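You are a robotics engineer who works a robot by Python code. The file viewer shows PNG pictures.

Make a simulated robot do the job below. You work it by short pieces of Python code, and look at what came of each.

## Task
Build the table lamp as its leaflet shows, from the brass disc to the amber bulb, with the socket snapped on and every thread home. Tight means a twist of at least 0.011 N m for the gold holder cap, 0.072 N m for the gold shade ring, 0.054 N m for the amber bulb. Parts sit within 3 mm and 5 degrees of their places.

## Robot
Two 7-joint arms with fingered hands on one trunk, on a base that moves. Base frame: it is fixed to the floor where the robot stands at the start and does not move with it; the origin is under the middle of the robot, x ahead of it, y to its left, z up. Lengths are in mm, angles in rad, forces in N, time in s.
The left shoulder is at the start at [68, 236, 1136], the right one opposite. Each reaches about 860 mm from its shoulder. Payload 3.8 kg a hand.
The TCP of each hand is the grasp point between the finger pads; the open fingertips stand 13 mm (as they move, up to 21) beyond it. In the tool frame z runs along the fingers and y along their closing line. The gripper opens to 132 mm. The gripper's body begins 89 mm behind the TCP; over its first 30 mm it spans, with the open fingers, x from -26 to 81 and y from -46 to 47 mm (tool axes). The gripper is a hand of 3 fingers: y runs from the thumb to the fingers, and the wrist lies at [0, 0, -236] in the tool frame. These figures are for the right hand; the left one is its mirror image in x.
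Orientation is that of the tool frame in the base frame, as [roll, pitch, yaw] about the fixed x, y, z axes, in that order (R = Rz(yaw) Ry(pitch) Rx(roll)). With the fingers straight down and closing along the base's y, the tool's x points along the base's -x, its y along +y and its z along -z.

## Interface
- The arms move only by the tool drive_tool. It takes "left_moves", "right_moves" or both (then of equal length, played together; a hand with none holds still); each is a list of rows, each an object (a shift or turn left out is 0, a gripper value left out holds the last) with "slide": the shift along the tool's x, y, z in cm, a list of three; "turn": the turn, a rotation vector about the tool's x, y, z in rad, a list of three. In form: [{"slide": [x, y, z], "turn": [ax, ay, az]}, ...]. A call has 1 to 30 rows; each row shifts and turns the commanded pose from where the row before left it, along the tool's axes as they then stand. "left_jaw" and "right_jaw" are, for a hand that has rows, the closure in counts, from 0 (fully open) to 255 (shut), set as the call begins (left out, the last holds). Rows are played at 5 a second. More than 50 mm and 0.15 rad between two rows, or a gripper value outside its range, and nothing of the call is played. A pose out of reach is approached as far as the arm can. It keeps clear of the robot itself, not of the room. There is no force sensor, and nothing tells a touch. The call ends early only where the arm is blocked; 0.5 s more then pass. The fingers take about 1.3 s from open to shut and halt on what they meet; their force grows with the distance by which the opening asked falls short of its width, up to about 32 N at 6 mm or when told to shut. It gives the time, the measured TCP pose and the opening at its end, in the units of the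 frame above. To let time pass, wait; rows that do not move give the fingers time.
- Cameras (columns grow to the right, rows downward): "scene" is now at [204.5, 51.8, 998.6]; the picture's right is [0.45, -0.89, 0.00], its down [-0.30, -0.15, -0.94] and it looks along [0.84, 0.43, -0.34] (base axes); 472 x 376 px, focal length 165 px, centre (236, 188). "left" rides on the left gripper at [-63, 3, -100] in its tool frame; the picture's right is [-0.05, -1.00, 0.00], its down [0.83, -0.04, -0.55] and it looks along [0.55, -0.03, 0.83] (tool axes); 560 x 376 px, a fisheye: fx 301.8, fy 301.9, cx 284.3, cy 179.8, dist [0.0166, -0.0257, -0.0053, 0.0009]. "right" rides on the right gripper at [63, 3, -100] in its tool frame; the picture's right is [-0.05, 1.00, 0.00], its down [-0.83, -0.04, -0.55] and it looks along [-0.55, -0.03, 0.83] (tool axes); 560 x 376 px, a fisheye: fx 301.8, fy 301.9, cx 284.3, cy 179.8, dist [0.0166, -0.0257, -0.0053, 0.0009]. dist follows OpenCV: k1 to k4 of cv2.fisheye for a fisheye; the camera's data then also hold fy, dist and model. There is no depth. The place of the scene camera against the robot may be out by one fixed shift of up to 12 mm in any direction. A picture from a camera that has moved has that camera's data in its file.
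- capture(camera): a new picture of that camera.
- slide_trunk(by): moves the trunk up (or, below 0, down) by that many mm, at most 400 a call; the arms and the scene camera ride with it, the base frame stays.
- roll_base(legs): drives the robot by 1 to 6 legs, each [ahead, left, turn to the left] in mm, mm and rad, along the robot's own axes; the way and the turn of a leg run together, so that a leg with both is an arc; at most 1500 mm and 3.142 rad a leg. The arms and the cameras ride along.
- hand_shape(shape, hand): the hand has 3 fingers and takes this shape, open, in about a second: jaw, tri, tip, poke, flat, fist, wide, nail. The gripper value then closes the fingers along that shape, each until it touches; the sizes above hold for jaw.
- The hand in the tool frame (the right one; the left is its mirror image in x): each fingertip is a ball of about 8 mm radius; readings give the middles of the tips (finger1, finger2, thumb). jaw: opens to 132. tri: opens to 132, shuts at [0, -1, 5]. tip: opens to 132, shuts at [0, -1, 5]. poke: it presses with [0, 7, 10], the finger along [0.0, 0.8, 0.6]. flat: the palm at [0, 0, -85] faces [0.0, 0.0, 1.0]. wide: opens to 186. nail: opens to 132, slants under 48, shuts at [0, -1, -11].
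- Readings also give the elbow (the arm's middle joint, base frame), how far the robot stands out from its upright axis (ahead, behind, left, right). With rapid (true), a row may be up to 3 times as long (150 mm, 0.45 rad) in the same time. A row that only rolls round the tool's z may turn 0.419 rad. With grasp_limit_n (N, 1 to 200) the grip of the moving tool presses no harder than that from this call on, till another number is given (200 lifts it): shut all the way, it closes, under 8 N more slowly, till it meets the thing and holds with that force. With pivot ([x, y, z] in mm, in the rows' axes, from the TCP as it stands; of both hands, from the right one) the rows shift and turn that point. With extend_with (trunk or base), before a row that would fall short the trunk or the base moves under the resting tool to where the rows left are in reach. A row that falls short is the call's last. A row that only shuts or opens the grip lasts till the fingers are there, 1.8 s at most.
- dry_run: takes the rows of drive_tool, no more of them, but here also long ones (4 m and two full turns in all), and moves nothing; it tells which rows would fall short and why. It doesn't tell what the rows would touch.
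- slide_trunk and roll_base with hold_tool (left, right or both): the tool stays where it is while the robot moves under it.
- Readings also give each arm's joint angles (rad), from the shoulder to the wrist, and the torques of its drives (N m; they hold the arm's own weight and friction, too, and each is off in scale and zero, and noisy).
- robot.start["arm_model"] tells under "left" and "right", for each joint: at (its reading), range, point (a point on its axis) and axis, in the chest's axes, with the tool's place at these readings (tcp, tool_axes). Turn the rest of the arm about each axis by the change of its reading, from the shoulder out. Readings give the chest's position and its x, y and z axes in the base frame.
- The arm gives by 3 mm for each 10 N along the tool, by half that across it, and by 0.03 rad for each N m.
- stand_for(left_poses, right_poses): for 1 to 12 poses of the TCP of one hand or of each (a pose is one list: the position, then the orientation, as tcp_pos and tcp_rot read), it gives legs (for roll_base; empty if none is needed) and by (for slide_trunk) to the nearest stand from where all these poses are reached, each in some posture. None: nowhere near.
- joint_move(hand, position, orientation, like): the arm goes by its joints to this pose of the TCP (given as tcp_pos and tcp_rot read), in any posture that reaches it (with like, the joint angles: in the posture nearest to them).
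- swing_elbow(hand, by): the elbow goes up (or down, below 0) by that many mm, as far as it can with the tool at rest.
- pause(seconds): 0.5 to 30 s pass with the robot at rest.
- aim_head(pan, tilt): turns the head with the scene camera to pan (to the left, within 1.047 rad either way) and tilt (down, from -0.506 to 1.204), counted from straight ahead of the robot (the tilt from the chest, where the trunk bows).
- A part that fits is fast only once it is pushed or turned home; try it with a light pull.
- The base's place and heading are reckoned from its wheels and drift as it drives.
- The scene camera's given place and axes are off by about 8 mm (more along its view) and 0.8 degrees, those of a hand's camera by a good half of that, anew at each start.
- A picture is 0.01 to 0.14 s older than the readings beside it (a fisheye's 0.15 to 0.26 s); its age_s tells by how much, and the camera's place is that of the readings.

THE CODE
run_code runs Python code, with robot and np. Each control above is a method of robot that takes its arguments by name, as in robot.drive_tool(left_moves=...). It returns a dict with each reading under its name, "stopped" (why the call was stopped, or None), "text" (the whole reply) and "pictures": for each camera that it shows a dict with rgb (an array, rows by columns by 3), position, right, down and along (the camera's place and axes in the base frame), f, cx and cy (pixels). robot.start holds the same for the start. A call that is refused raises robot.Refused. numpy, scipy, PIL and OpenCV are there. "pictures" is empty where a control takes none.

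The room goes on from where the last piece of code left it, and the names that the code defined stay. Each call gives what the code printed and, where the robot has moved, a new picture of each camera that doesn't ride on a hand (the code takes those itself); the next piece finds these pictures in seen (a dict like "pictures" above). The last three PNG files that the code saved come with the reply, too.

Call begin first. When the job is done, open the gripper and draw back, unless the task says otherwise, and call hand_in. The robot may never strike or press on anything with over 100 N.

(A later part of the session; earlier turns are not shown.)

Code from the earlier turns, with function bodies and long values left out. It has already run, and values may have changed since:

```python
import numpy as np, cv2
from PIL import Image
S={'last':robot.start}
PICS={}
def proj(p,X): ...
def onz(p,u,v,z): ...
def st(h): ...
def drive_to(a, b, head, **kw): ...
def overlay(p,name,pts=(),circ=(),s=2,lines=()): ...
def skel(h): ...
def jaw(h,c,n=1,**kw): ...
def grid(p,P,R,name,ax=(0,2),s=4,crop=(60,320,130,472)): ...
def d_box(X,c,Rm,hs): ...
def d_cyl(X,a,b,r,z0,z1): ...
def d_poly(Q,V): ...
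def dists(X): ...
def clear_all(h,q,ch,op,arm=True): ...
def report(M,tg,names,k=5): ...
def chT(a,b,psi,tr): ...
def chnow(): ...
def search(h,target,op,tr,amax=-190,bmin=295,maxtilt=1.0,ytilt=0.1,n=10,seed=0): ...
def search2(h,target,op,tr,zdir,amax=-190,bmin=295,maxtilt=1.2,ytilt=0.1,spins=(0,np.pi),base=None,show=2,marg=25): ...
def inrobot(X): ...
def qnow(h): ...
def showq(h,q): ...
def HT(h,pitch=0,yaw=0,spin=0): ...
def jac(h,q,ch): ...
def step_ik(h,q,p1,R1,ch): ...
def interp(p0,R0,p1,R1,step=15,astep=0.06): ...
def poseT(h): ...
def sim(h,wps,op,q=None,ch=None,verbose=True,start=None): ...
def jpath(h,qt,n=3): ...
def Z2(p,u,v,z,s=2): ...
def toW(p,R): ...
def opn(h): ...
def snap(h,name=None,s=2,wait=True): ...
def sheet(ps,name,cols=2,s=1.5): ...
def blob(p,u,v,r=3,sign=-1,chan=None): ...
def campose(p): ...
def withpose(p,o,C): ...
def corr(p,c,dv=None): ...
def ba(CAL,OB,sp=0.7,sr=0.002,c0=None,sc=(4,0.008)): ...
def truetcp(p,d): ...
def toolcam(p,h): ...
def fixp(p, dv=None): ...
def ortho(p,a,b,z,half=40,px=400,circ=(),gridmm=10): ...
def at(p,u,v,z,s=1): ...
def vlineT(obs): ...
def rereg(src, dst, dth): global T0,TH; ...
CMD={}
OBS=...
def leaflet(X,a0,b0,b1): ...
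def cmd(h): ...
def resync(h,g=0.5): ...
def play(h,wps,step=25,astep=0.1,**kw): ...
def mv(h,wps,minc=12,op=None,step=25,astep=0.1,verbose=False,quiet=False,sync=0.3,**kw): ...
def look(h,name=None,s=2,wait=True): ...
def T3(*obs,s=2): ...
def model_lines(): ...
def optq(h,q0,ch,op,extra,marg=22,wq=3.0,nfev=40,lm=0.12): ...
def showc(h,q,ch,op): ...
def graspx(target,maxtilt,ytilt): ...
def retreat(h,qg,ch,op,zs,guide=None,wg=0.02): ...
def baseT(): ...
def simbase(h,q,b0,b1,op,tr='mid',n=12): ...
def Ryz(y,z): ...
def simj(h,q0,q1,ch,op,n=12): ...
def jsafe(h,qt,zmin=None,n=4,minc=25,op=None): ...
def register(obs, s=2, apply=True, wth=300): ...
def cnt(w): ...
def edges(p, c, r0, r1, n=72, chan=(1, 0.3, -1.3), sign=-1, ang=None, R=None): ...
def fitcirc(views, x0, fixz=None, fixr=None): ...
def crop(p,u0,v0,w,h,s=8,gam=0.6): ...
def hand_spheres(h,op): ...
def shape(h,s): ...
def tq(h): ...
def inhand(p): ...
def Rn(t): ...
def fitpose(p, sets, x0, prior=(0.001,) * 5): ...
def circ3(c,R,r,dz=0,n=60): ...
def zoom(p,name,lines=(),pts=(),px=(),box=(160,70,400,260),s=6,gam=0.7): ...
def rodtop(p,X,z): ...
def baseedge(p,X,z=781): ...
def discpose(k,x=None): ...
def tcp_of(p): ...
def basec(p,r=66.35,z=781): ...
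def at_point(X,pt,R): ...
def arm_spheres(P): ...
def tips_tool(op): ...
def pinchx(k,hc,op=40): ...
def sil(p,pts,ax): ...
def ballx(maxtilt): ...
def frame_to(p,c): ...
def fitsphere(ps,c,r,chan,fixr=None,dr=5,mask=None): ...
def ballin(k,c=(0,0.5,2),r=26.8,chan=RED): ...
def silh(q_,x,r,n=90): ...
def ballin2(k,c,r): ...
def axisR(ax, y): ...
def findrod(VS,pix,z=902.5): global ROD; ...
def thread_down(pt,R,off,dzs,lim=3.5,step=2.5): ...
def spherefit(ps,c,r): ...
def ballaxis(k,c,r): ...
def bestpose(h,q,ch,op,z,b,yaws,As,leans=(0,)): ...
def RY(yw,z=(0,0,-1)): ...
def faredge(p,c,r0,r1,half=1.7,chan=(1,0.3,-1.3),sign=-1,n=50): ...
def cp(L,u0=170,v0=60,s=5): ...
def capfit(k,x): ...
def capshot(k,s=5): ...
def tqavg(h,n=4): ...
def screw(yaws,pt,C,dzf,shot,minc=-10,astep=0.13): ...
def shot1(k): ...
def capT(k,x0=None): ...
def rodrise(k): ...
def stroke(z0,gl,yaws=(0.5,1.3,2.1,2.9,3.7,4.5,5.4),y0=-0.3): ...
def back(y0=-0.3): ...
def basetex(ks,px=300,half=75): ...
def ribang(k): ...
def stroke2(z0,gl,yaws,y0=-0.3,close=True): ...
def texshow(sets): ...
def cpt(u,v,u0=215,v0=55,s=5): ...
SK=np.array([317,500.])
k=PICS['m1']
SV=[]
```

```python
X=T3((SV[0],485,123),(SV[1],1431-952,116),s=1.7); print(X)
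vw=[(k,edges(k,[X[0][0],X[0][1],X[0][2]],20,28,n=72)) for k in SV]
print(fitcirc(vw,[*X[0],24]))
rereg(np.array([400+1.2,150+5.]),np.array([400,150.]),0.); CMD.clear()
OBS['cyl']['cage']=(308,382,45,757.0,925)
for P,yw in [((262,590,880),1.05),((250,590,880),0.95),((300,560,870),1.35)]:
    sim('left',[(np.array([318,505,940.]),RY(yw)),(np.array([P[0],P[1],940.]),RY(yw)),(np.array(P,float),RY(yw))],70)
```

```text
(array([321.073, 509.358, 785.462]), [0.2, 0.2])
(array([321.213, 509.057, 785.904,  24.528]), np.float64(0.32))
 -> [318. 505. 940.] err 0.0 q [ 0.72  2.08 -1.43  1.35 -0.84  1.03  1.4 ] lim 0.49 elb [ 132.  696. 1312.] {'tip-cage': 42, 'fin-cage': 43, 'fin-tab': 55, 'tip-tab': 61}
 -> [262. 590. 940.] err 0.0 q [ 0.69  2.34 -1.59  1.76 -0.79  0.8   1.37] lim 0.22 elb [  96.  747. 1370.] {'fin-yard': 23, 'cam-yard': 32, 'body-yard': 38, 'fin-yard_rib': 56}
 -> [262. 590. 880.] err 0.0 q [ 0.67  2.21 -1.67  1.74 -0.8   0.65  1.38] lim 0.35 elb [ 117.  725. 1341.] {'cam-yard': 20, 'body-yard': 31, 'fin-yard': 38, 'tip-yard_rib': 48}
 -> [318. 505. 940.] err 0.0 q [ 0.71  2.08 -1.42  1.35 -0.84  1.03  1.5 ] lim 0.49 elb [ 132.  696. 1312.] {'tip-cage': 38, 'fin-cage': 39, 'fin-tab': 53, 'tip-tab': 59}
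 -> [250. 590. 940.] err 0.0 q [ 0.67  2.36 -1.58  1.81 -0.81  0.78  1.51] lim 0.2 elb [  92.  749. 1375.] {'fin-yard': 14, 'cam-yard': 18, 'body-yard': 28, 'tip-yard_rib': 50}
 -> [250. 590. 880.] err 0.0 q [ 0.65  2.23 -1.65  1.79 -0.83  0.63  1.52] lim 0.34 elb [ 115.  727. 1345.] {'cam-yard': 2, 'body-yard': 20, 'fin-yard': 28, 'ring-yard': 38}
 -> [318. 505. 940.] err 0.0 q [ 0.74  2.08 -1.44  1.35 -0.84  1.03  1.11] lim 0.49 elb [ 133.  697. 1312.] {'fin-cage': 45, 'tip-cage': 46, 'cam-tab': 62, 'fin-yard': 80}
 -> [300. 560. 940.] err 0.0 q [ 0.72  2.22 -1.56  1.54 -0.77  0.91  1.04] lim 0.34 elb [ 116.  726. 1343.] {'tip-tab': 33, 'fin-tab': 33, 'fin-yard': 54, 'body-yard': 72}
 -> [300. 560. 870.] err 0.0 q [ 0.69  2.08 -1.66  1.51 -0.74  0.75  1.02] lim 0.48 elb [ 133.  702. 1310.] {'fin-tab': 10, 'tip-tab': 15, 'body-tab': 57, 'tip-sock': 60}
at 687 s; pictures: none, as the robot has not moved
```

```python
SK=np.array([320.,504.]); OBS['cyl']['sock']=(320,504,25,760.,800)
R=RY(1.15)
mv('left',[(np.array([318,505,940.]),R),(np.array([270,575,930.]),R),(np.array([268,578,850.]),R)],astep=0.14,verbose=True)
k=look('left','m2'); SV.append(k); uv=proj(k,[*SK,780])[0]; print(uv)
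Image.fromarray(crop(k,int(uv[0])-50,int(uv[1])-50,100,100,10,0.55)).save('o1.png')
```

```text
-> [318. 505. 940.] err 0.0 q [ 0.72  2.08 -1.43  1.35 -0.84  1.03  1.3 ] lim 0.49 elb [ 133.  697. 1312.] {'tip-cage': 46, 'fin-cage': 47, 'fin-tab': 59, 'tip-tab': 65}
 -> [270. 575. 930.] err 0.0 q [ 0.69  2.28 -1.57  1.7  -0.8   0.81  1.29] lim 0.28 elb [ 106.  736. 1358.] {'fin-yard': 34, 'cam-yard': 41, 'body-yard': 41, 'tip-tab': 50}
 -> [268. 578. 850.] err 0.0 q [ 0.66  2.11 -1.69  1.67 -0.79  0.61  1.29] lim 0.45 elb [ 130.  708. 1318.] {'tip-tab': 13, 'fin-tab': 14, 'tip-yard_rib': 42, 'fin-yard_rib': 42}
left at [266.9 578.9 851.5] err [-1.1  0.9  1.5] [-3. -3. -3.] w 69.9 q [ 0.72  2.12 -1.73  1.68 -0.83  0.62  1.31] dq 0.06 {'tip-tab': 15, 'fin-tab': 16} 
[299.611 220.2  ]
at 692 s; pictures: scene, m2.png, o1.png
```

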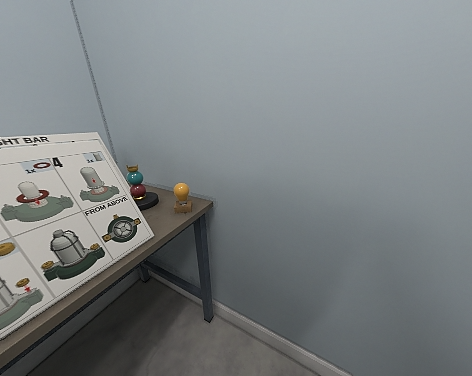

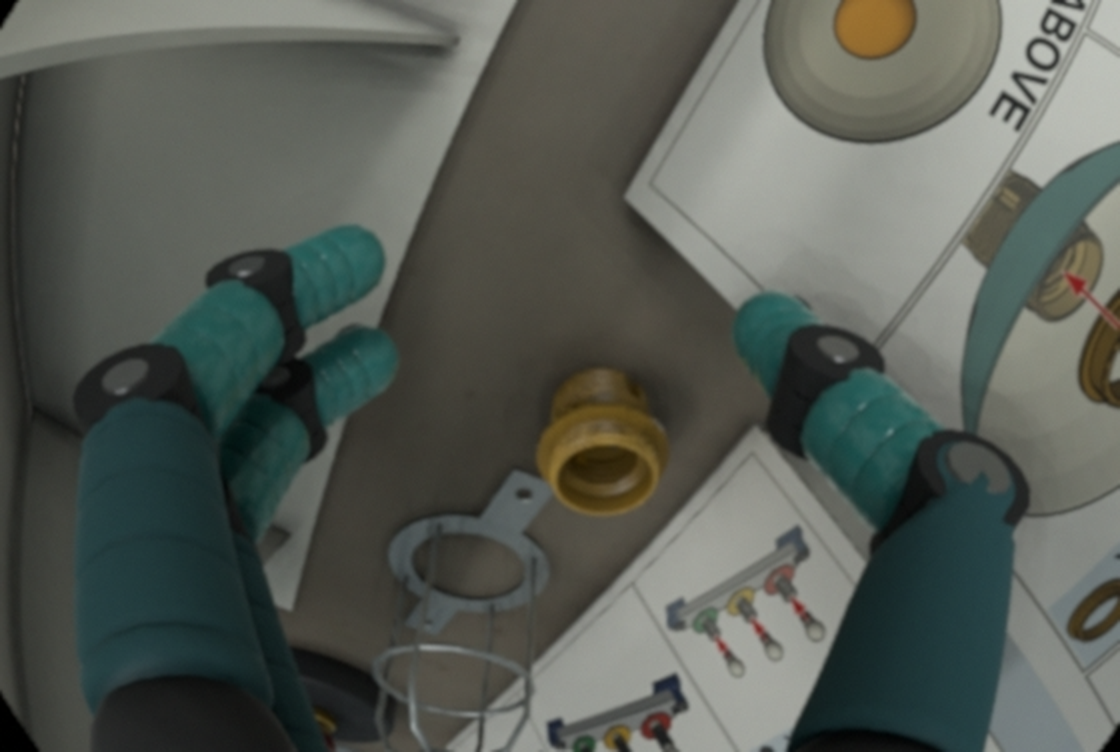

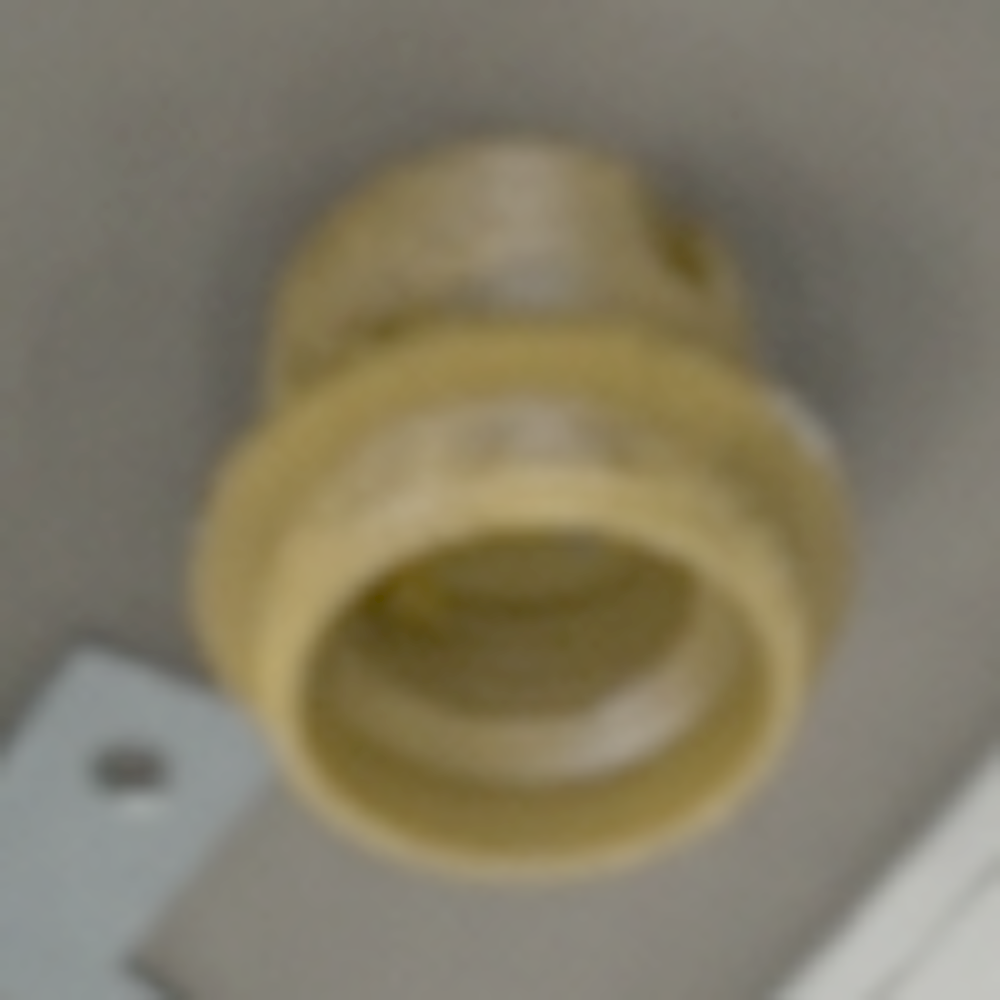

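```python
for k in SV[:2]:
    o,C=campose(k); k.update(withpose(k,o-[1.2,5,0],C))
k=SV[2]; u0,v0=249,170
def cq(L): return np.array([[u0+(u+.5)/10-.5,v0+(v+.5)/10-.5] for u,v in L])
fl=cq([(192,580),(215,480),(290,395),(235,690),(858,550),(835,470),(835,650)])
ri=cq([(300,690),(330,610),(420,548),(540,523),(660,553),(745,620),(772,690)])
ro=cq([(265,720),(330,820),(430,868),(530,880),(640,865),(740,805),(803,690)])
e0=[(q,edges(q,[320,504,786],21,27,n=72)) for q in SV[:2]]
print('flange',fitcirc(e0+[(k,fl)],[320,504,786,24.5]))
e0=[(q,edges(q,[320,504,803],14,18,n=72,chan=(1,1,1),sign=1)) for q in SV[:2]]
print('mouth',fitcirc(e0+[(k,ri)],[320,504,803,16.5]))
print('outer',fitcirc([(k,ro)],[320,504,803,19.5],fixr=19.5))
bo=cq([(275,320),(330,220),(420,155),(520,133),(620,160)])
print('bottom',fitcirc([(k,bo)],[320,504,760,19.5],fixz=760))
sheet([crop(q,int(proj(q,[320,504,790])[0][0])-40,int(proj(q,[320,504,790])[0][1])-40,80,80,10,0.7) for q in SV[:2]],'o2',2,1)
```

```text
flange (array([319.987, 504.08 , 785.864,  24.509]), np.float64(0.31))
mouth (array([320.08 , 503.929, 798.518,  16.662]), np.float64(0.19))
outer (array([322.968, 500.793, 796.579,  19.5  ]), np.float64(0.05))
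bottom (array([319.991, 505.32 , 760.   ,  18.688]), np.float64(0.04))
at 692 s; pictures: o2.png
```

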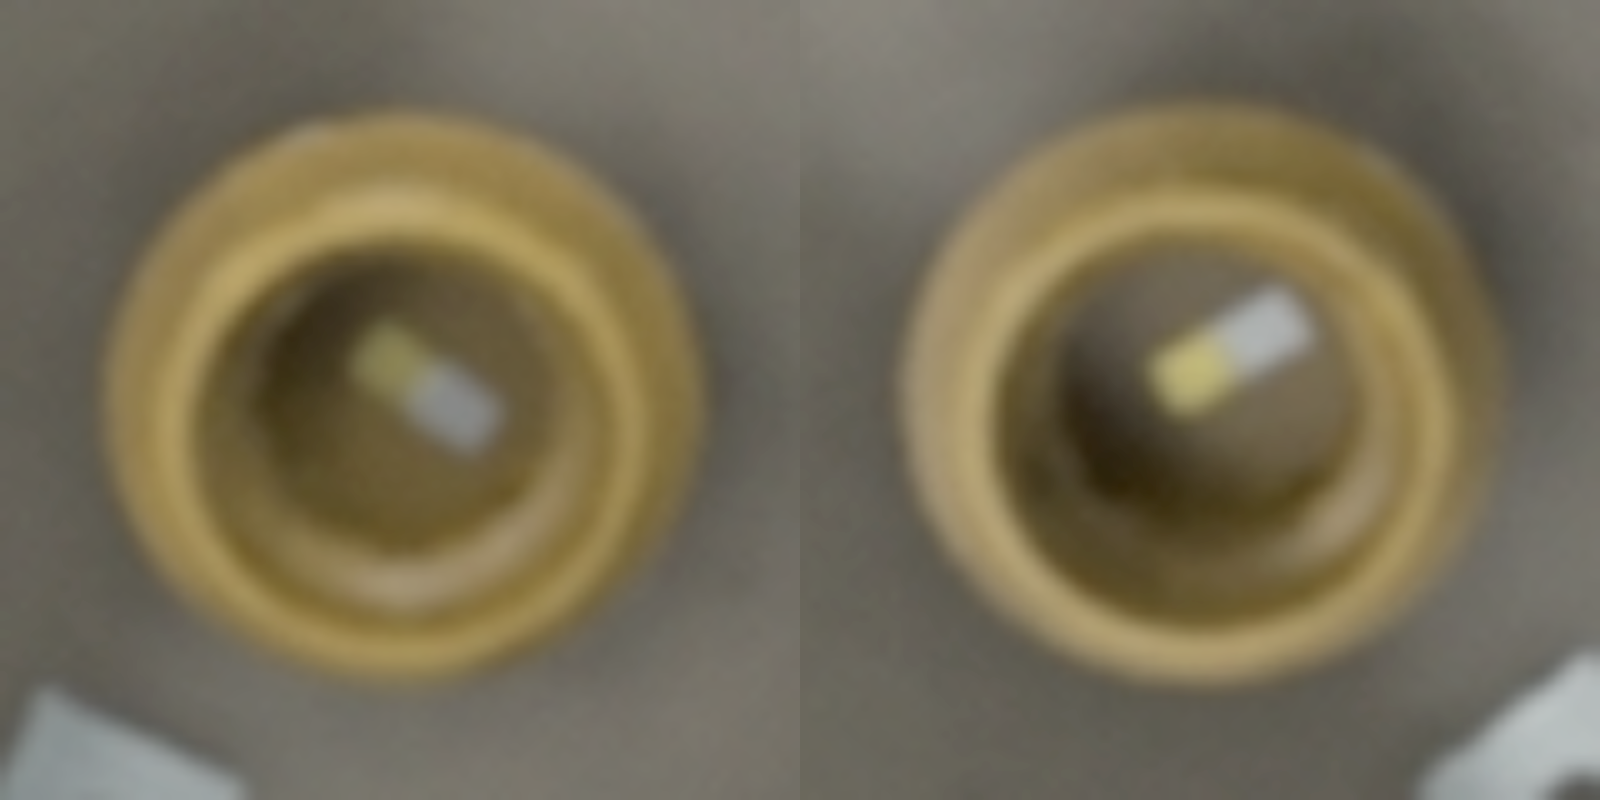

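```python
def unwrap(k,c,r,z0,z1,t0,t1,s=20,gam=0.6,grid=True):
    zs=np.arange(z1,z0,-1/s); ts=np.arange(np.radians(t0),np.radians(t1),1/s/r); Z,Tt=np.meshgrid(zs,ts,indexing='ij')
    uv=proj(k,np.stack([c[0]+r*np.cos(Tt).ravel(),c[1]+r*np.sin(Tt).ravel(),Z.ravel()],1)).reshape(*Z.shape,2).astype(np.float32)
    im=cv2.remap(np.ascontiguousarray(k['rgb']).astype(np.float32),uv[...,0],uv[...,1],cv2.INTER_CUBIC); lo,hi=np.percentile(im,[1,99.5]); im=np.clip(255*np.clip((im-lo*0.7)/(hi-lo*0.7),0,1)**0.8,0,255).astype(np.uint8)
    if grid:
        for t in range(int(np.ceil(t0/10)*10),int(t1),10):
            x=int(np.radians(t-t0)*r*s); cv2.line(im,(x,0),(x,12),(255,0,255),1); cv2.putText(im,str(t),(x-12,28),0,0.45,(255,0,255),1)
        for z in range(int(np.ceil(z0/5)*5),int(z1),5):
            y=int((z1-z)*s); cv2.line(im,(0,y),(12,y),(255,0,255),1); cv2.putText(im,str(z),(14,y+4),0,0.45,(255,0,255),1)
    return im
k=SV[2]; print(np.degrees(np.arctan2(*(k['position'][:2]-SK)[::-1])))
Image.fromarray(unwrap(k,[320.1,504.3],19.3,755,785,40,200)).save('o1.png')
for q,(p1,p2) in zip(SV[:2],[((362,345),(492,437)),((358,390),(498,308))]):
    c=proj(q,[320,504,790])[0].astype(int)-40
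    P=[onz(q,c[0]+(u+.5)/10-.5,c[1]+(v+.5)/10-.5,775) for u,v in (p1,p2)]; print(P,np.degrees(np.arctan2(*(P[1]-P[0])[1::-1])))
Image.fromarray(np.hstack([ortho(q,320,504,775,half=20,px=500,gridmm=5) for q in SV[:2]])).save('o2.png')
```

```text
121.21130465785055
[array([315.502, 504.504, 775.   ]), array([329.126, 501.497, 775.   ])] -12.443161214741684
[array([315.998, 505.754, 775.   ]), array([329.555, 502.606, 775.   ])] -13.069357338068116
at 692 s; pictures: o1.png, o2.png
```

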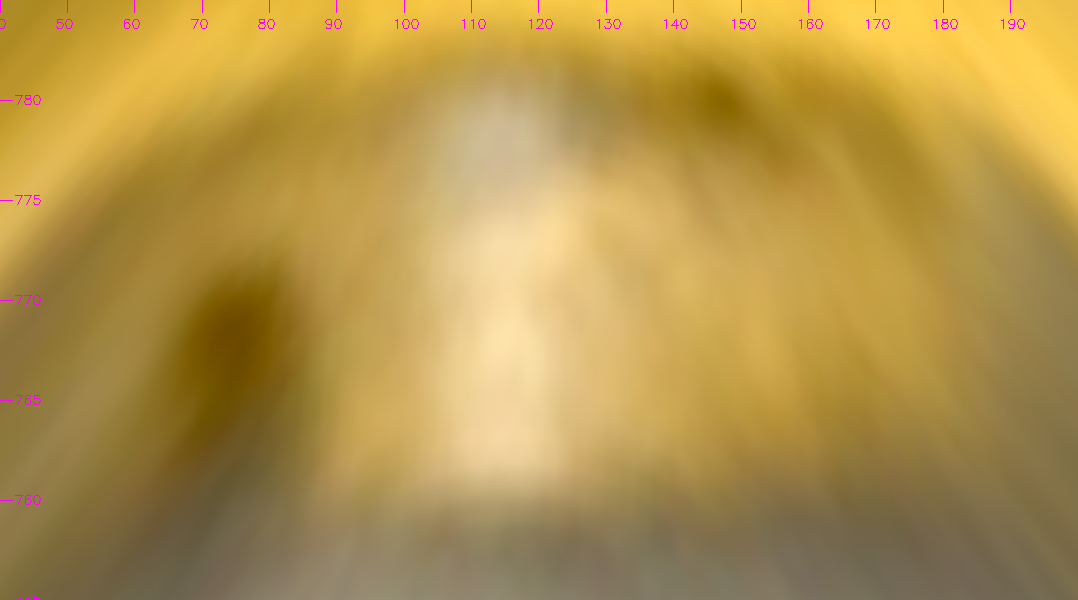

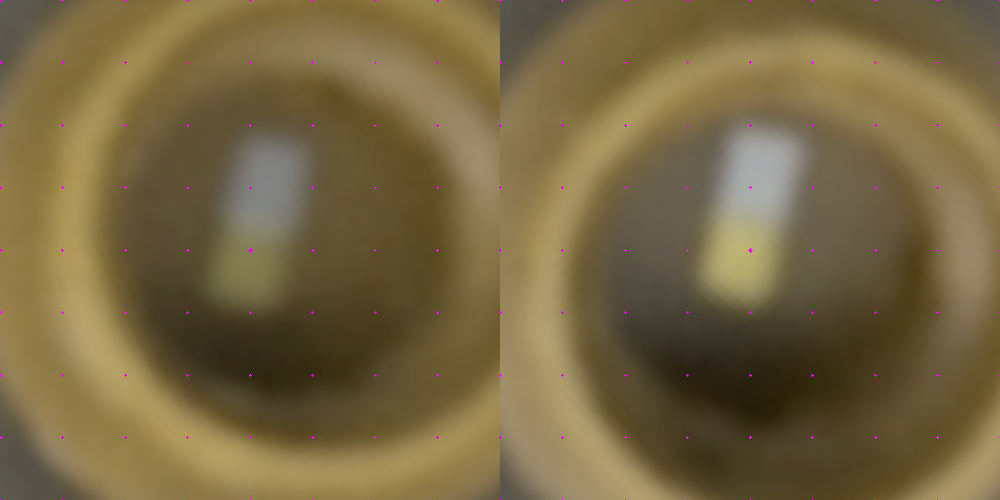

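```python
sk=OBS['cyl'].pop('sock')
for yw in [1.3,1.45,1.6,1.8]:
    R=RY(yw); print(yw); sim('left',[(np.array([285,550,880.]),RY(1.2)),(np.array([318,506,860.]),R),(np.array([320,504,799.]),R)],58)
OBS['cyl']['sock']=sk
```

```text
1.3
 -> [285. 550. 880.] err 0.0 q [ 0.76  2.11 -1.65  1.58 -0.84  0.77  1.27] lim 0.45 elb [ 130.  710. 1316.] {'fin-tab': 19, 'tip-tab': 20, 'cam-yard': 52, 'fin-yard_rib': 54}
 -> [318. 506. 860.] err 0.0 q [ 0.79  1.94 -1.64  1.31 -0.8   0.86  1.13] lim 0.63 elb [ 145.  673. 1274.] {'fin-tab': 28, 'tip-tab': 35, 'cam-yard': 68, 'body-yard': 68}
 -> [320. 504. 799.] err 0.0 q [ 0.72  1.79 -1.69  1.21 -0.71  0.76  1.06] lim 0.77 elb [ 150.  649. 1235.] {'box-cage': 32, 'tip-three': 34, 'fin-three': 34, 'body-cage': 43}
1.45
 -> [285. 550. 880.] err 0.0 q [ 0.76  2.11 -1.65  1.58 -0.84  0.77  1.27] lim 0.45 elb [ 130.  710. 1316.] {'fin-tab': 19, 'tip-tab': 20, 'cam-yard': 52, 'fin-yard_rib': 54}
 -> [318. 506. 860.] err 0.0 q [ 0.8   1.94 -1.65  1.31 -0.8   0.86  0.98] lim 0.63 elb [ 145.  673. 1274.] {'fin-tab': 29, 'tip-tab': 34, 'body-yard': 66, 'cam-yard': 68}
 -> [320. 504. 799.] err 0.0 q [ 0.73  1.79 -1.7   1.21 -0.71  0.76  0.91] lim 0.77 elb [ 150.  648. 1235.] {'box-cage': 30, 'fin-three': 33, 'tip-three': 33, 'cam-tab': 41}
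1.6
 -> [285. 550. 880.] err 0.0 q [ 0.76  2.11 -1.65  1.58 -0.84  0.77  1.27] lim 0.45 elb [ 130.  710. 1316.] {'fin-tab': 19, 'tip-tab': 20, 'cam-yard': 52, 'fin-yard_rib': 54}
 -> [318. 506. 860.] err 0.0 q [ 0.81  1.94 -1.66  1.31 -0.8   0.86  0.83] lim 0.63 elb [ 145.  673. 1274.] {'fin-tab': 28, 'tip-tab': 33, 'body-yard': 64, 'cam-yard': 66}
 -> [320. 504. 799.] err 0.0 q [ 0.74  1.79 -1.7   1.21 -0.71  0.76  0.76] lim 0.77 elb [ 150.  648. 1235.] {'box-cage': 29, 'fin-three': 32, 'tip-three': 32, 'cam-tab': 33}
1.8
 -> [285. 550. 880.] err 0.0 q [ 0.76  2.11 -1.65  1.58 -0.84  0.77  1.27] lim 0.45 elb [ 130.  710. 1316.] {'fin-tab': 19, 'tip-tab': 20, 'cam-yard': 52, 'fin-yard_rib': 54}
 -> [318. 506. 860.] err 0.1 q [ 0.82  1.94 -1.67  1.31 -0.81  0.86  0.63] lim 0.63 elb [ 145.  673. 1274.] {'fin-tab': 28, 'tip-tab': 32, 'body-yard': 62, 'cam-yard': 64}
 -> [320. 504. 799.] err 0.0 q [ 0.75  1.79 -1.71  1.21 -0.71  0.76  0.56] lim 0.77 elb [ 150.  648. 1235.] {'cam-tab': 21, 'box-cage': 29, 'tip-three': 33, 'fin-three': 33}
at 692 s; pictures: none, as the robot has not moved
```

```python
OBS['cyl'].pop('sock')
R=RY(1.75)
mv('left',[(np.array([268,578,880.]),RY(1.15)),(np.array([290,545,880.]),RY(1.2)),(np.array([318,506,870.]),R),(np.array([320,504,845.]),R)],verbose=True)
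jaw('left',135); print(S['last']['left_grip_width'])
def sockfit(k,c):
    x=np.array([*c,0,0.])
    for it in range(3):
        Rr=Rn(x[3:5]); e1=edges(k,x[:3],14.8,18,n=72,chan=(1,1,1),sign=1,R=Rr); x,e=fitpose(k,[(e1,16.6,0)],x,prior=(1e-3,1e-3,3,300,300))
    return x,e,e1
k=look('left','m3'); x,e,e1=sockfit(k,[320,504,798.5]); print(x,e)
I=np.eye(3); zoom(k,'o1',lines=[circ3(x[:3],I,16.6),circ3(x[:3],I,19.5),circ3(x[:3],I,24.5,-12),circ3(x[:3],I,19.3,-38.5)],px=e1[:,:2],box=(210,60,360,210),s=7)
```

```text
-> [268. 578. 880.] err 0.0 q [ 0.73  2.19 -1.69  1.69 -0.83  0.69  1.31] lim 0.38 elb [ 122.  724. 1333.] {'tip-tab': 20, 'fin-tab': 21, 'cam-yard': 45, 'fin-yard_rib': 45}
 -> [290. 545. 880.] err 0.0 q [ 0.76  2.1  -1.65  1.54 -0.83  0.79  1.26] lim 0.47 elb [ 132.  706. 1313.] {'fin-tab': 21, 'tip-tab': 22, 'cam-yard': 53, 'body-yard': 57}
 -> [318. 506. 870.] err 0.1 q [ 0.82  1.96 -1.65  1.32 -0.82  0.88  0.68] lim 0.61 elb [ 144.  677. 1279.] {'fin-tab': 28, 'tip-tab': 31, 'body-yard': 66, 'cam-yard': 68}
 -> [320. 504. 845.] err 0.0 q [ 0.79  1.9  -1.67  1.28 -0.78  0.84  0.66] lim 0.67 elb [ 147.  665. 1264.] {'box-cage': 38, 'cam-tab': 46, 'tip-three': 50, 'fin-three': 51}
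left at [320.7 504.5 845.4] err [0.7 0.5 0.4] [3. 1. 1.] w 69.9 q [ 0.75  1.9  -1.63  1.28 -0.78  0.85  0.66] dq 0.04 {'box-cage': 38, 'cam-tab': 46} 
61.4
[319.636 504.197 801.951   0.     -0.   ] 0.08
at 697 s; pictures: scene, m3.png, o1.png
```

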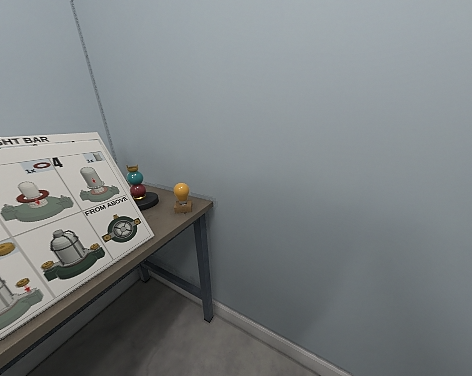

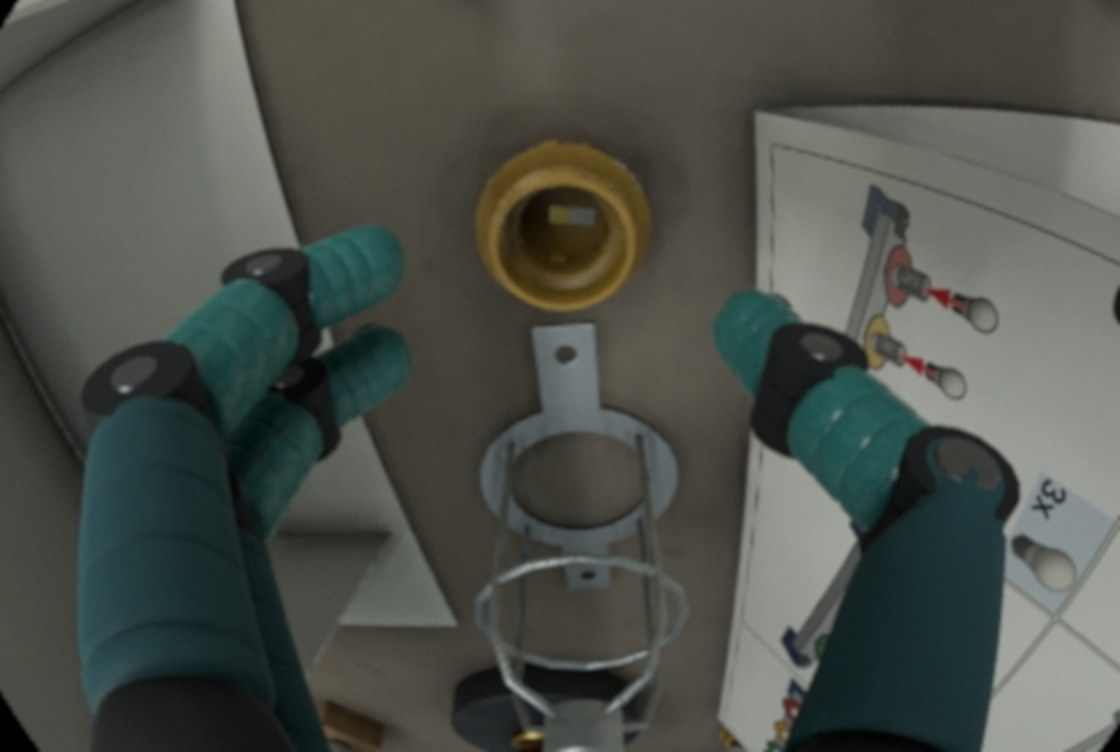

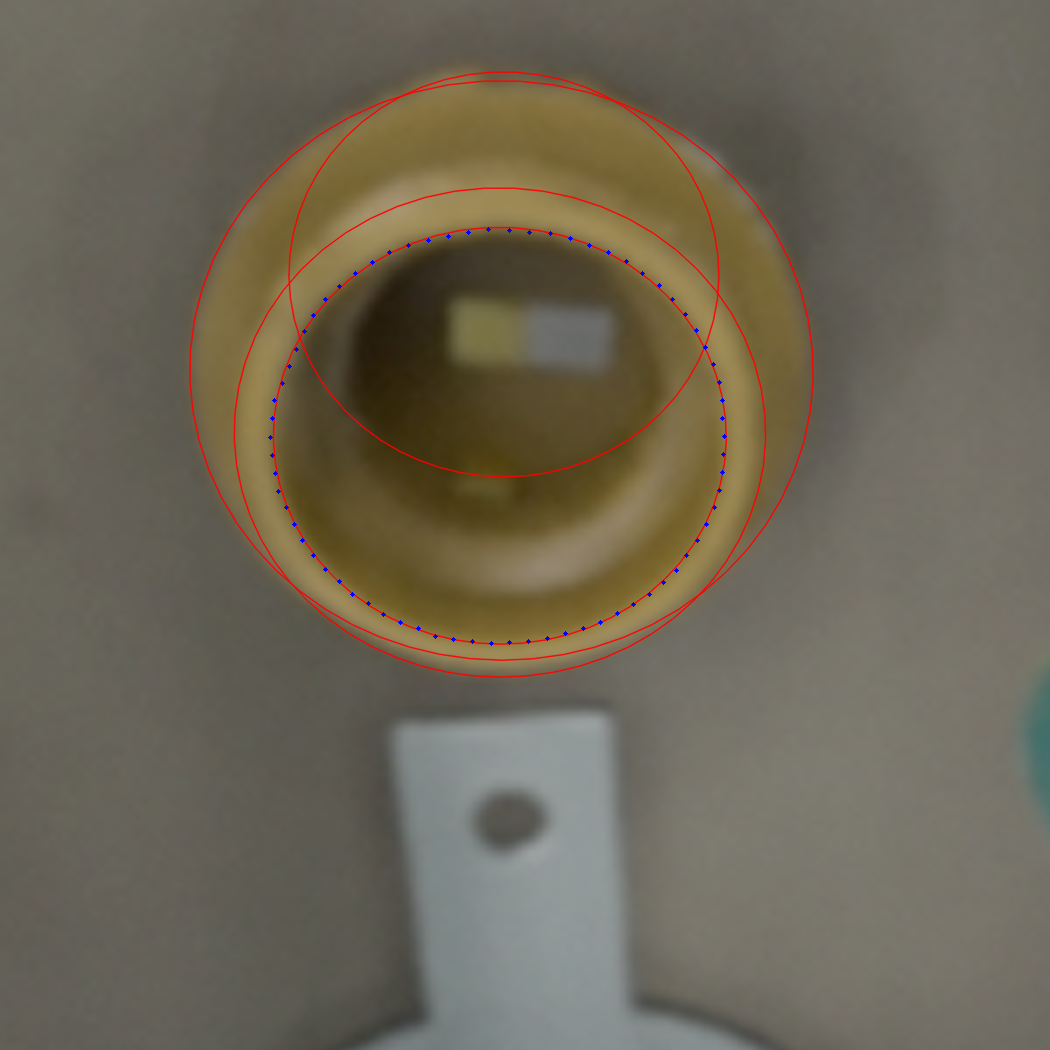

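```python
vw=[(k,e1)]
for z in [820,801]:
    mv('left',[(at_point([319.8,503.8,z],np.array([0,1.4,0]),R),R)],step=10,minc=10)
    k=look('left'); x,e,e1=sockfit(k,[320,504,800]); print(x,e); vw.append((k,e1))
vw+=[(SV[2],ri)]+[(q,edges(q,[320,504,799],14,18,n=72,chan=(1,1,1),sign=1)) for q in SV[:2]]
print(fitcirc(vw,[320,504,800,16.6]))
zoom(k,'o1',lines=[circ3(x[:3],I,16.6),circ3(x[:3],I,19.5),circ3(x[:3],I,24.5,-12),circ3(x[:3],I,19.3,-38.5)],px=e1[:,:2],box=(170,60,400,240),s=6)
```

```text
left at [320.8 504.9 819.2] err [-0.4  1.4 -0.8] [-4. -1. -6.] w 61.4 q [ 0.71  1.84 -1.64  1.25 -0.75  0.79  0.63] dq 0.02 {'box-cage': 30, 'cam-tab': 34} 
[320.491 504.705 802.556   0.      0.   ] 0.1
left at [320.5 503.6 800.7] err [-0.7  0.1 -0.3] [-0. -1. -2.] w 61.4 q [ 0.69  1.8  -1.65  1.21 -0.73  0.77  0.62] dq 0.01 {'cam-tab': 25, 'box-cage': 29} 
[319.395 504.516 802.587   0.     -0.   ] 0.06
(array([319.679, 504.438, 802.367,  16.537]), np.float64(0.22))
at 700 s; pictures: scene, o1.png
```

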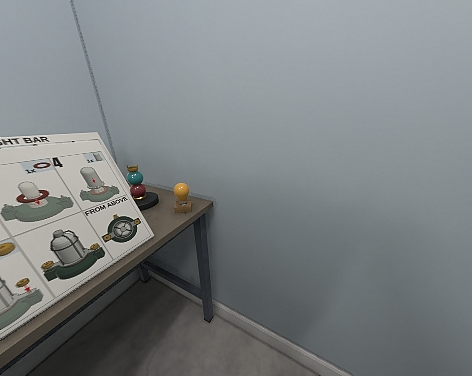

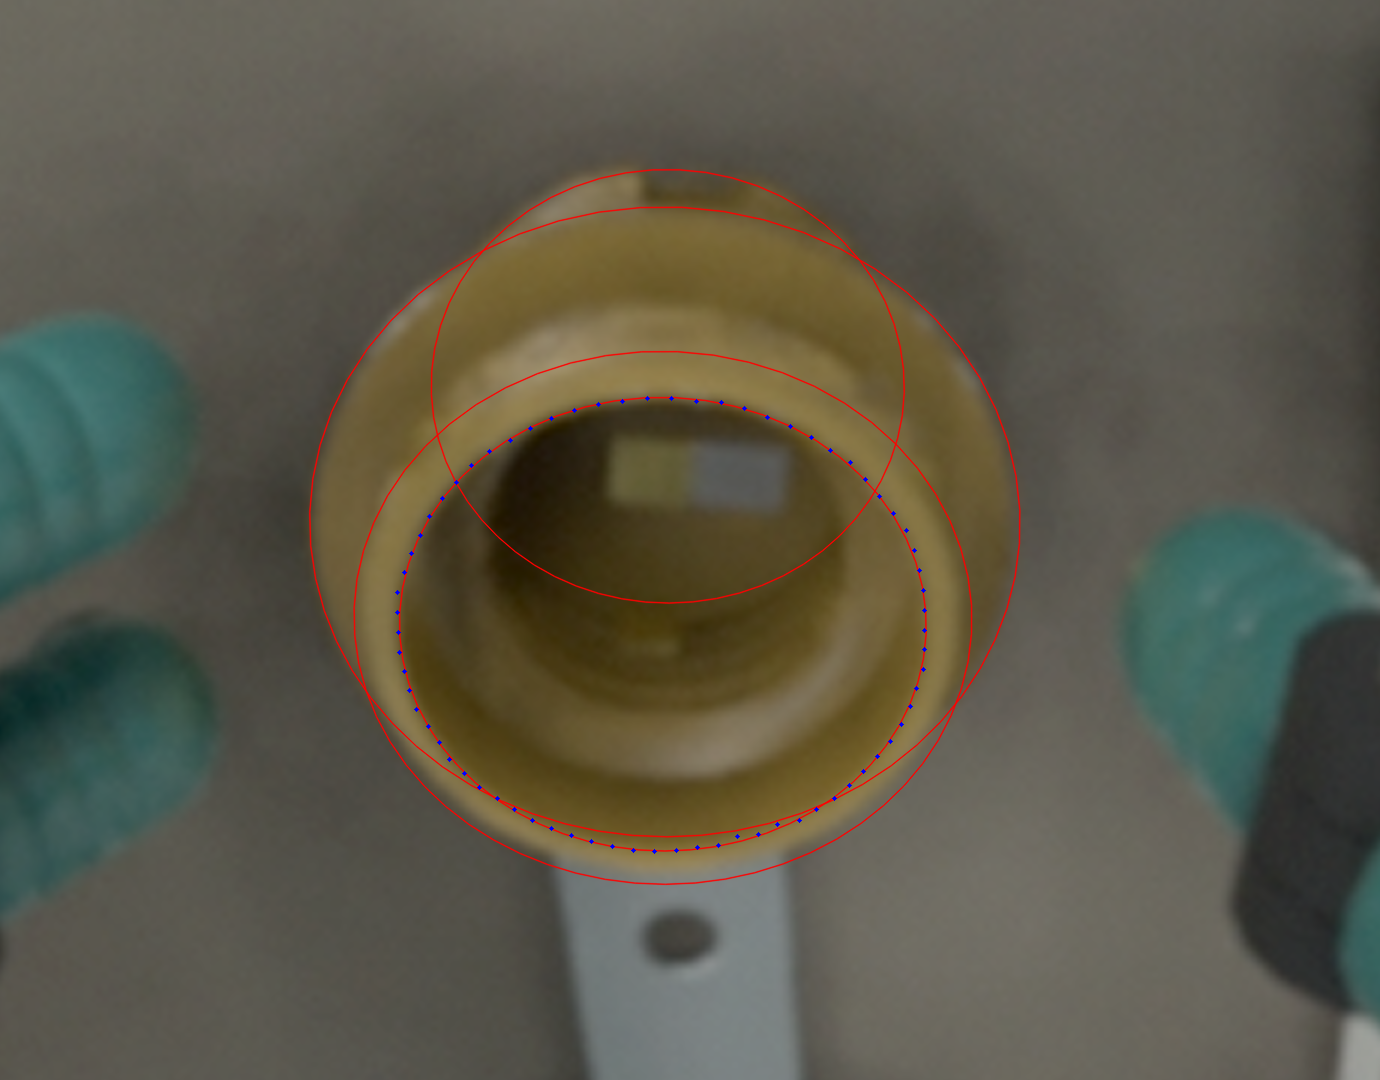

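```python
KPRE=k; XPRE=x.copy()
mv('left',[(at_point([319.7,504.6,802.3],np.array([0,1.4,0]),R),R)],step=10,minc=10)
jaw('left',255,n=4,grasp_limit_n=7); print(S['last']['left_grip_width'],tq('left'))
k1=look('left')
jaw('left',255,n=2,grasp_limit_n=14); print(S['last']['left_grip_width'],tq('left'))
P=cmd('left')[0]; mv('left',[(P+[0,0,8],R),(P+[0,0,40],R)],step=8)
k2=look('left','m4')
def sockin(k,x0=None,show='o1'):
    p=inhand(k); x=np.array([0,1.4,0,0,0.]) if x0 is None else x0.copy()
    for it in range(3):
        Rr=Rn(x[3:5]); e1=edges(p,x[:3],14.8,18,n=72,chan=(1,1,-1),sign=1,R=Rr)
        a=np.degrees(e1[:,3]); e1=e1[(abs(a-270)>25)]
        e2=edges(p,x[:3]+12*Rr[:,2],23,26.5,n=20,R=Rr,ang=(np.radians(140),np.radians(250)))
        x,e=fitpose(p,[(e1,16.55,0)],x)
    Rr=Rn(x[3:5]); zoom(p,show,lines=[circ3(x[:3],Rr,16.55),circ3(x[:3],Rr,24.5,12),circ3(x[:3],Rr,19.3,38.5)],px=e1[:,:2],box=(190,70,380,230),s=5)
    return x,e
p=inhand(KPRE); Pp,Rp=tcp_of(KPRE); x0=np.r_[Rp.T@(XPRE[:3]-Pp),0,0]; print(x0,sockin(KPRE,x0))
print(sockin(k1)); i1=np.array(Image.open('o1.png')); print(sockin(k2)); sheet([i1,np.array(Image.open('o1.png'))],'o1',2,1)
```

```text
left at [320.4 503.8 803.1] err [-0.7 -0.6  0.8] [-0. -1. -2.] w 61.4 q [ 0.69  1.8  -1.64  1.21 -0.73  0.77  0.62] dq 0.01 {'cam-tab': 26, 'box-cage': 29} 
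29.3 [ 3.44 13.99  1.95 -3.34 -0.3  -0.29  0.03]
30.4 [ 3.77 13.06  1.66 -3.43 -0.16 -0.15 -0.06]
left at [321.2 503.6 842.7] err [ 0.4 -0.6  0.2] [-0. -3. -2.] w 30.5 q [ 0.73  1.89 -1.61  1.27 -0.78  0.84  0.65] dq 0.01 {'box-cage': 36, 'cam-tab': 44} 
[-1.065  0.178 -2.11   0.     0.   ] (array([-1.683,  0.173, -3.05 , -0.01 , -0.03 ]), np.float64(0.05))
(array([ -7.113,   0.174, -12.266,  -0.169,  -0.173]), np.float64(0.42))
(array([-1.807,  0.954, -4.99 , -0.122, -0.058]), np.float64(0.54))
at 705 s; pictures: scene, m4.png, o1.png
```

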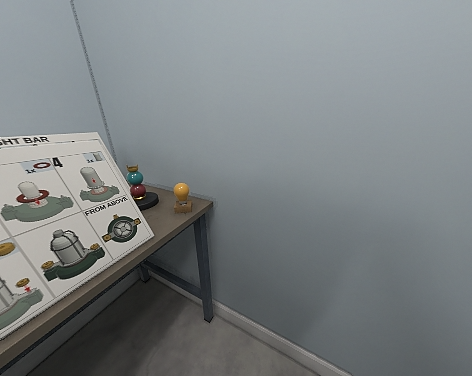

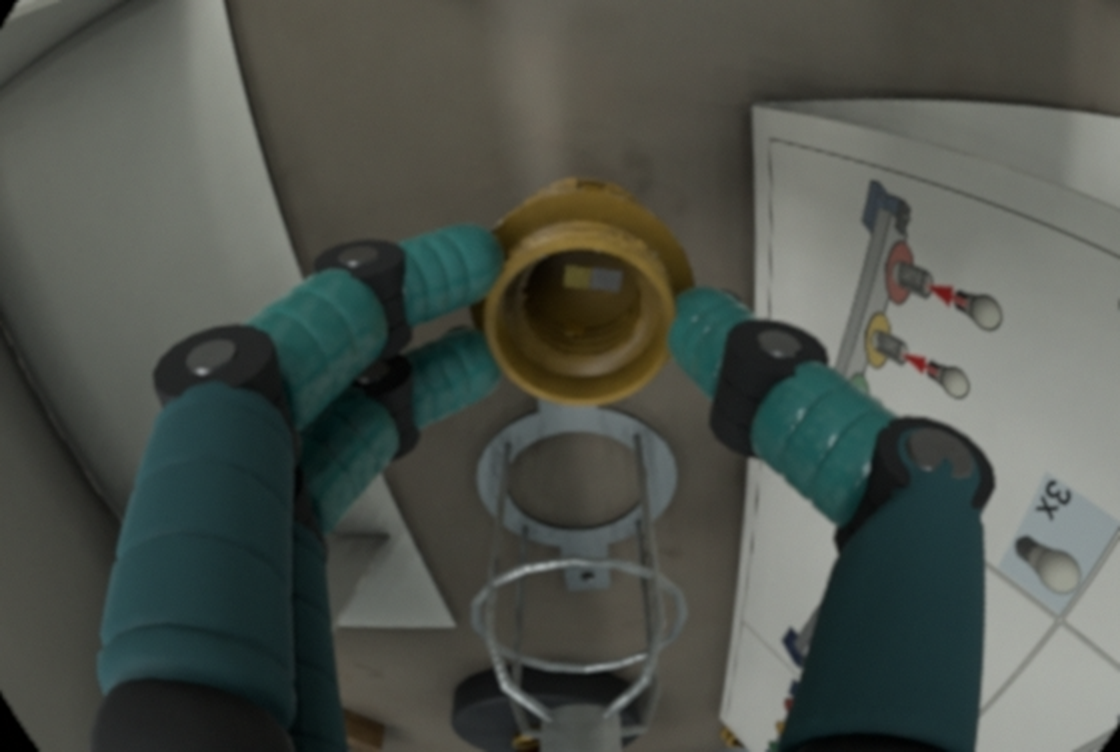

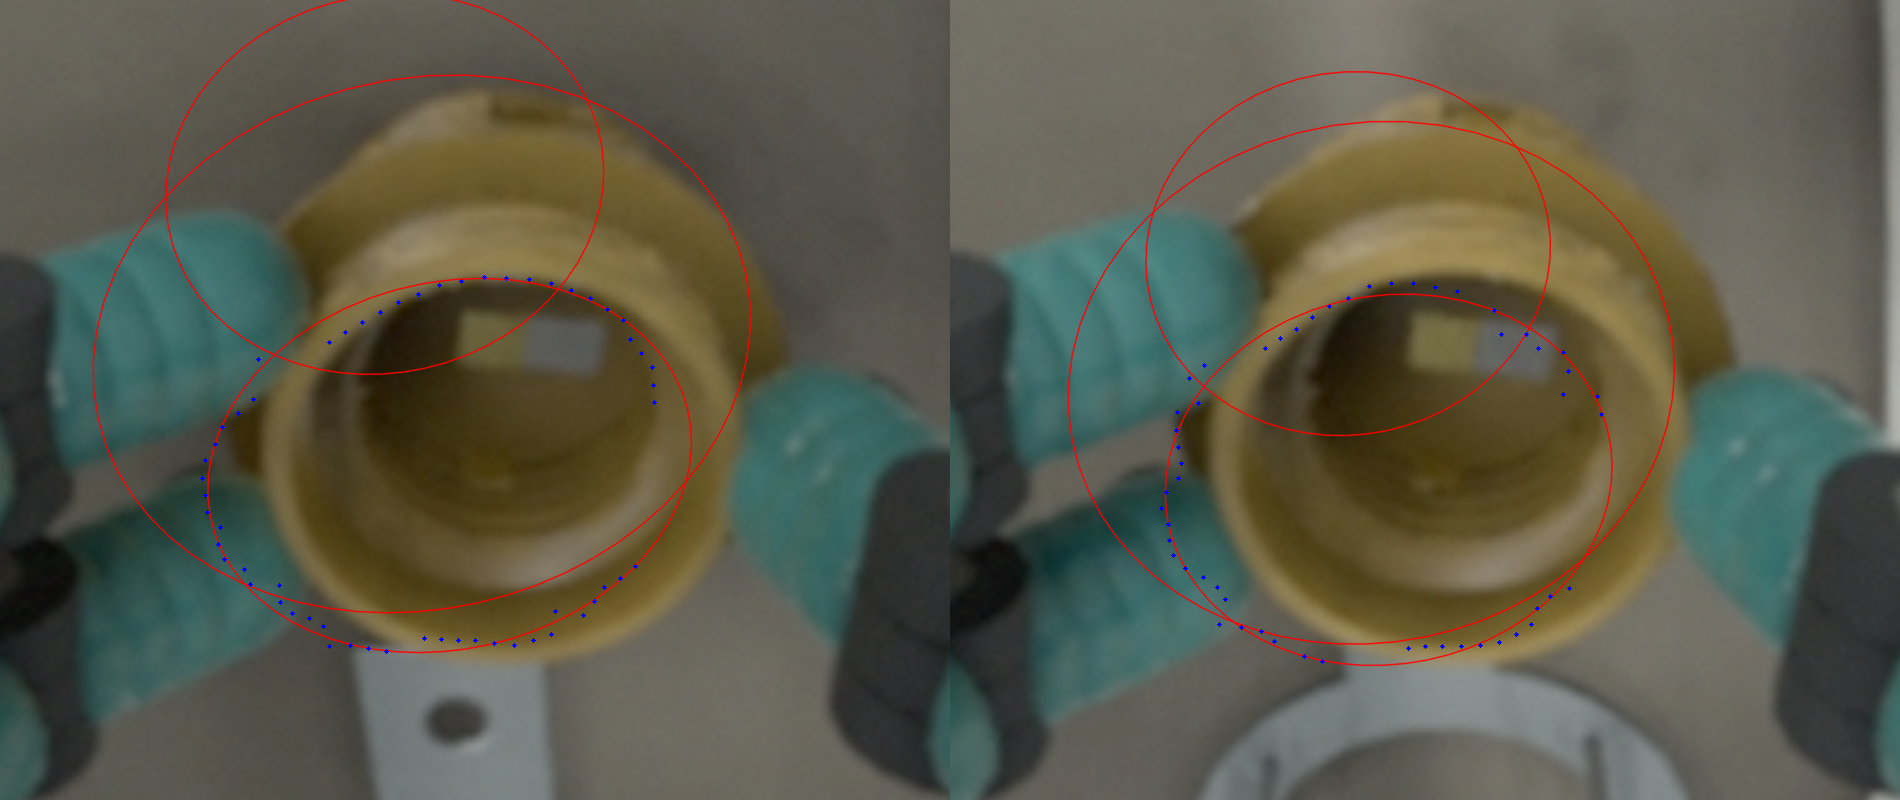

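```python
def sockedges(p,x,fl=12,bo=39):
    Rr=Rn(x[3:5])
    e1=edges(p,x[:3],15.2,17.8,n=72,chan=(1,1,1),sign=1,R=Rr)
    e2=edges(p,x[:3]+fl*Rr[:,2],23,26.5,n=40,R=Rr,ang=(np.radians(125),np.radians(255))); a=np.degrees(e2[:,3]); e2=e2[(a<150)|(a>212)]
    e3=edges(p,x[:3]+bo*Rr[:,2],17.8,21,n=30,R=Rr,ang=(np.radians(140),np.radians(222))); a=np.degrees(e3[:,3]); e3=e3[(a<174)|(a>203)]
    return e1,e2,e3
SKG={'fl':(24.5,12),'bo':(19.3,39)}
def sockin(k,x0,show='o1',prior=(1e-3,)*5):
    p=inhand(k); x=np.array(x0,float)
    for it in range(4):
        e1,e2,e3=sockedges(p,x); x,e=fitpose(p,[(e1,16.55,0),(e2,*SKG['fl']),(e3,*SKG['bo'])],x,prior=prior)
    Rr=Rn(x[3:5]); zoom(p,show,lines=[circ3(x[:3],Rr,16.55),circ3(x[:3],Rr,*SKG['fl']),circ3(x[:3],Rr,*SKG['bo'])],px=np.r_[e1[:,:2],e2[:,:2],e3[:,:2]],box=(190,70,380,230),s=5)
    return x,e
up=Rp.T@[0,0,-1.]; print('true tilt',-up[1],up[0])
print(sockin(KPRE,x0)); i1=np.array(Image.open('o1.png'))
print(sockin(k1,[0,-3.3,0,0,0]))
x,e=sockin(k2,[0,-3.3,0,0,0]); print(x,e); sheet([i1,np.array(Image.open('o1.png'))],'o1',2,1)
```

```text
true tilt -0.0011716544692339196 -0.0018190748967100137
(array([-1.218,  0.191, -2.404, -0.004, -0.007]), np.float64(0.1))
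(array([-0.477, -3.992,  0.37 ,  0.008, -0.008]), np.float64(0.1))
[-0.605 -3.688  0.522  0.025  0.017] 0.1
at 705 s; pictures: o1.png
```

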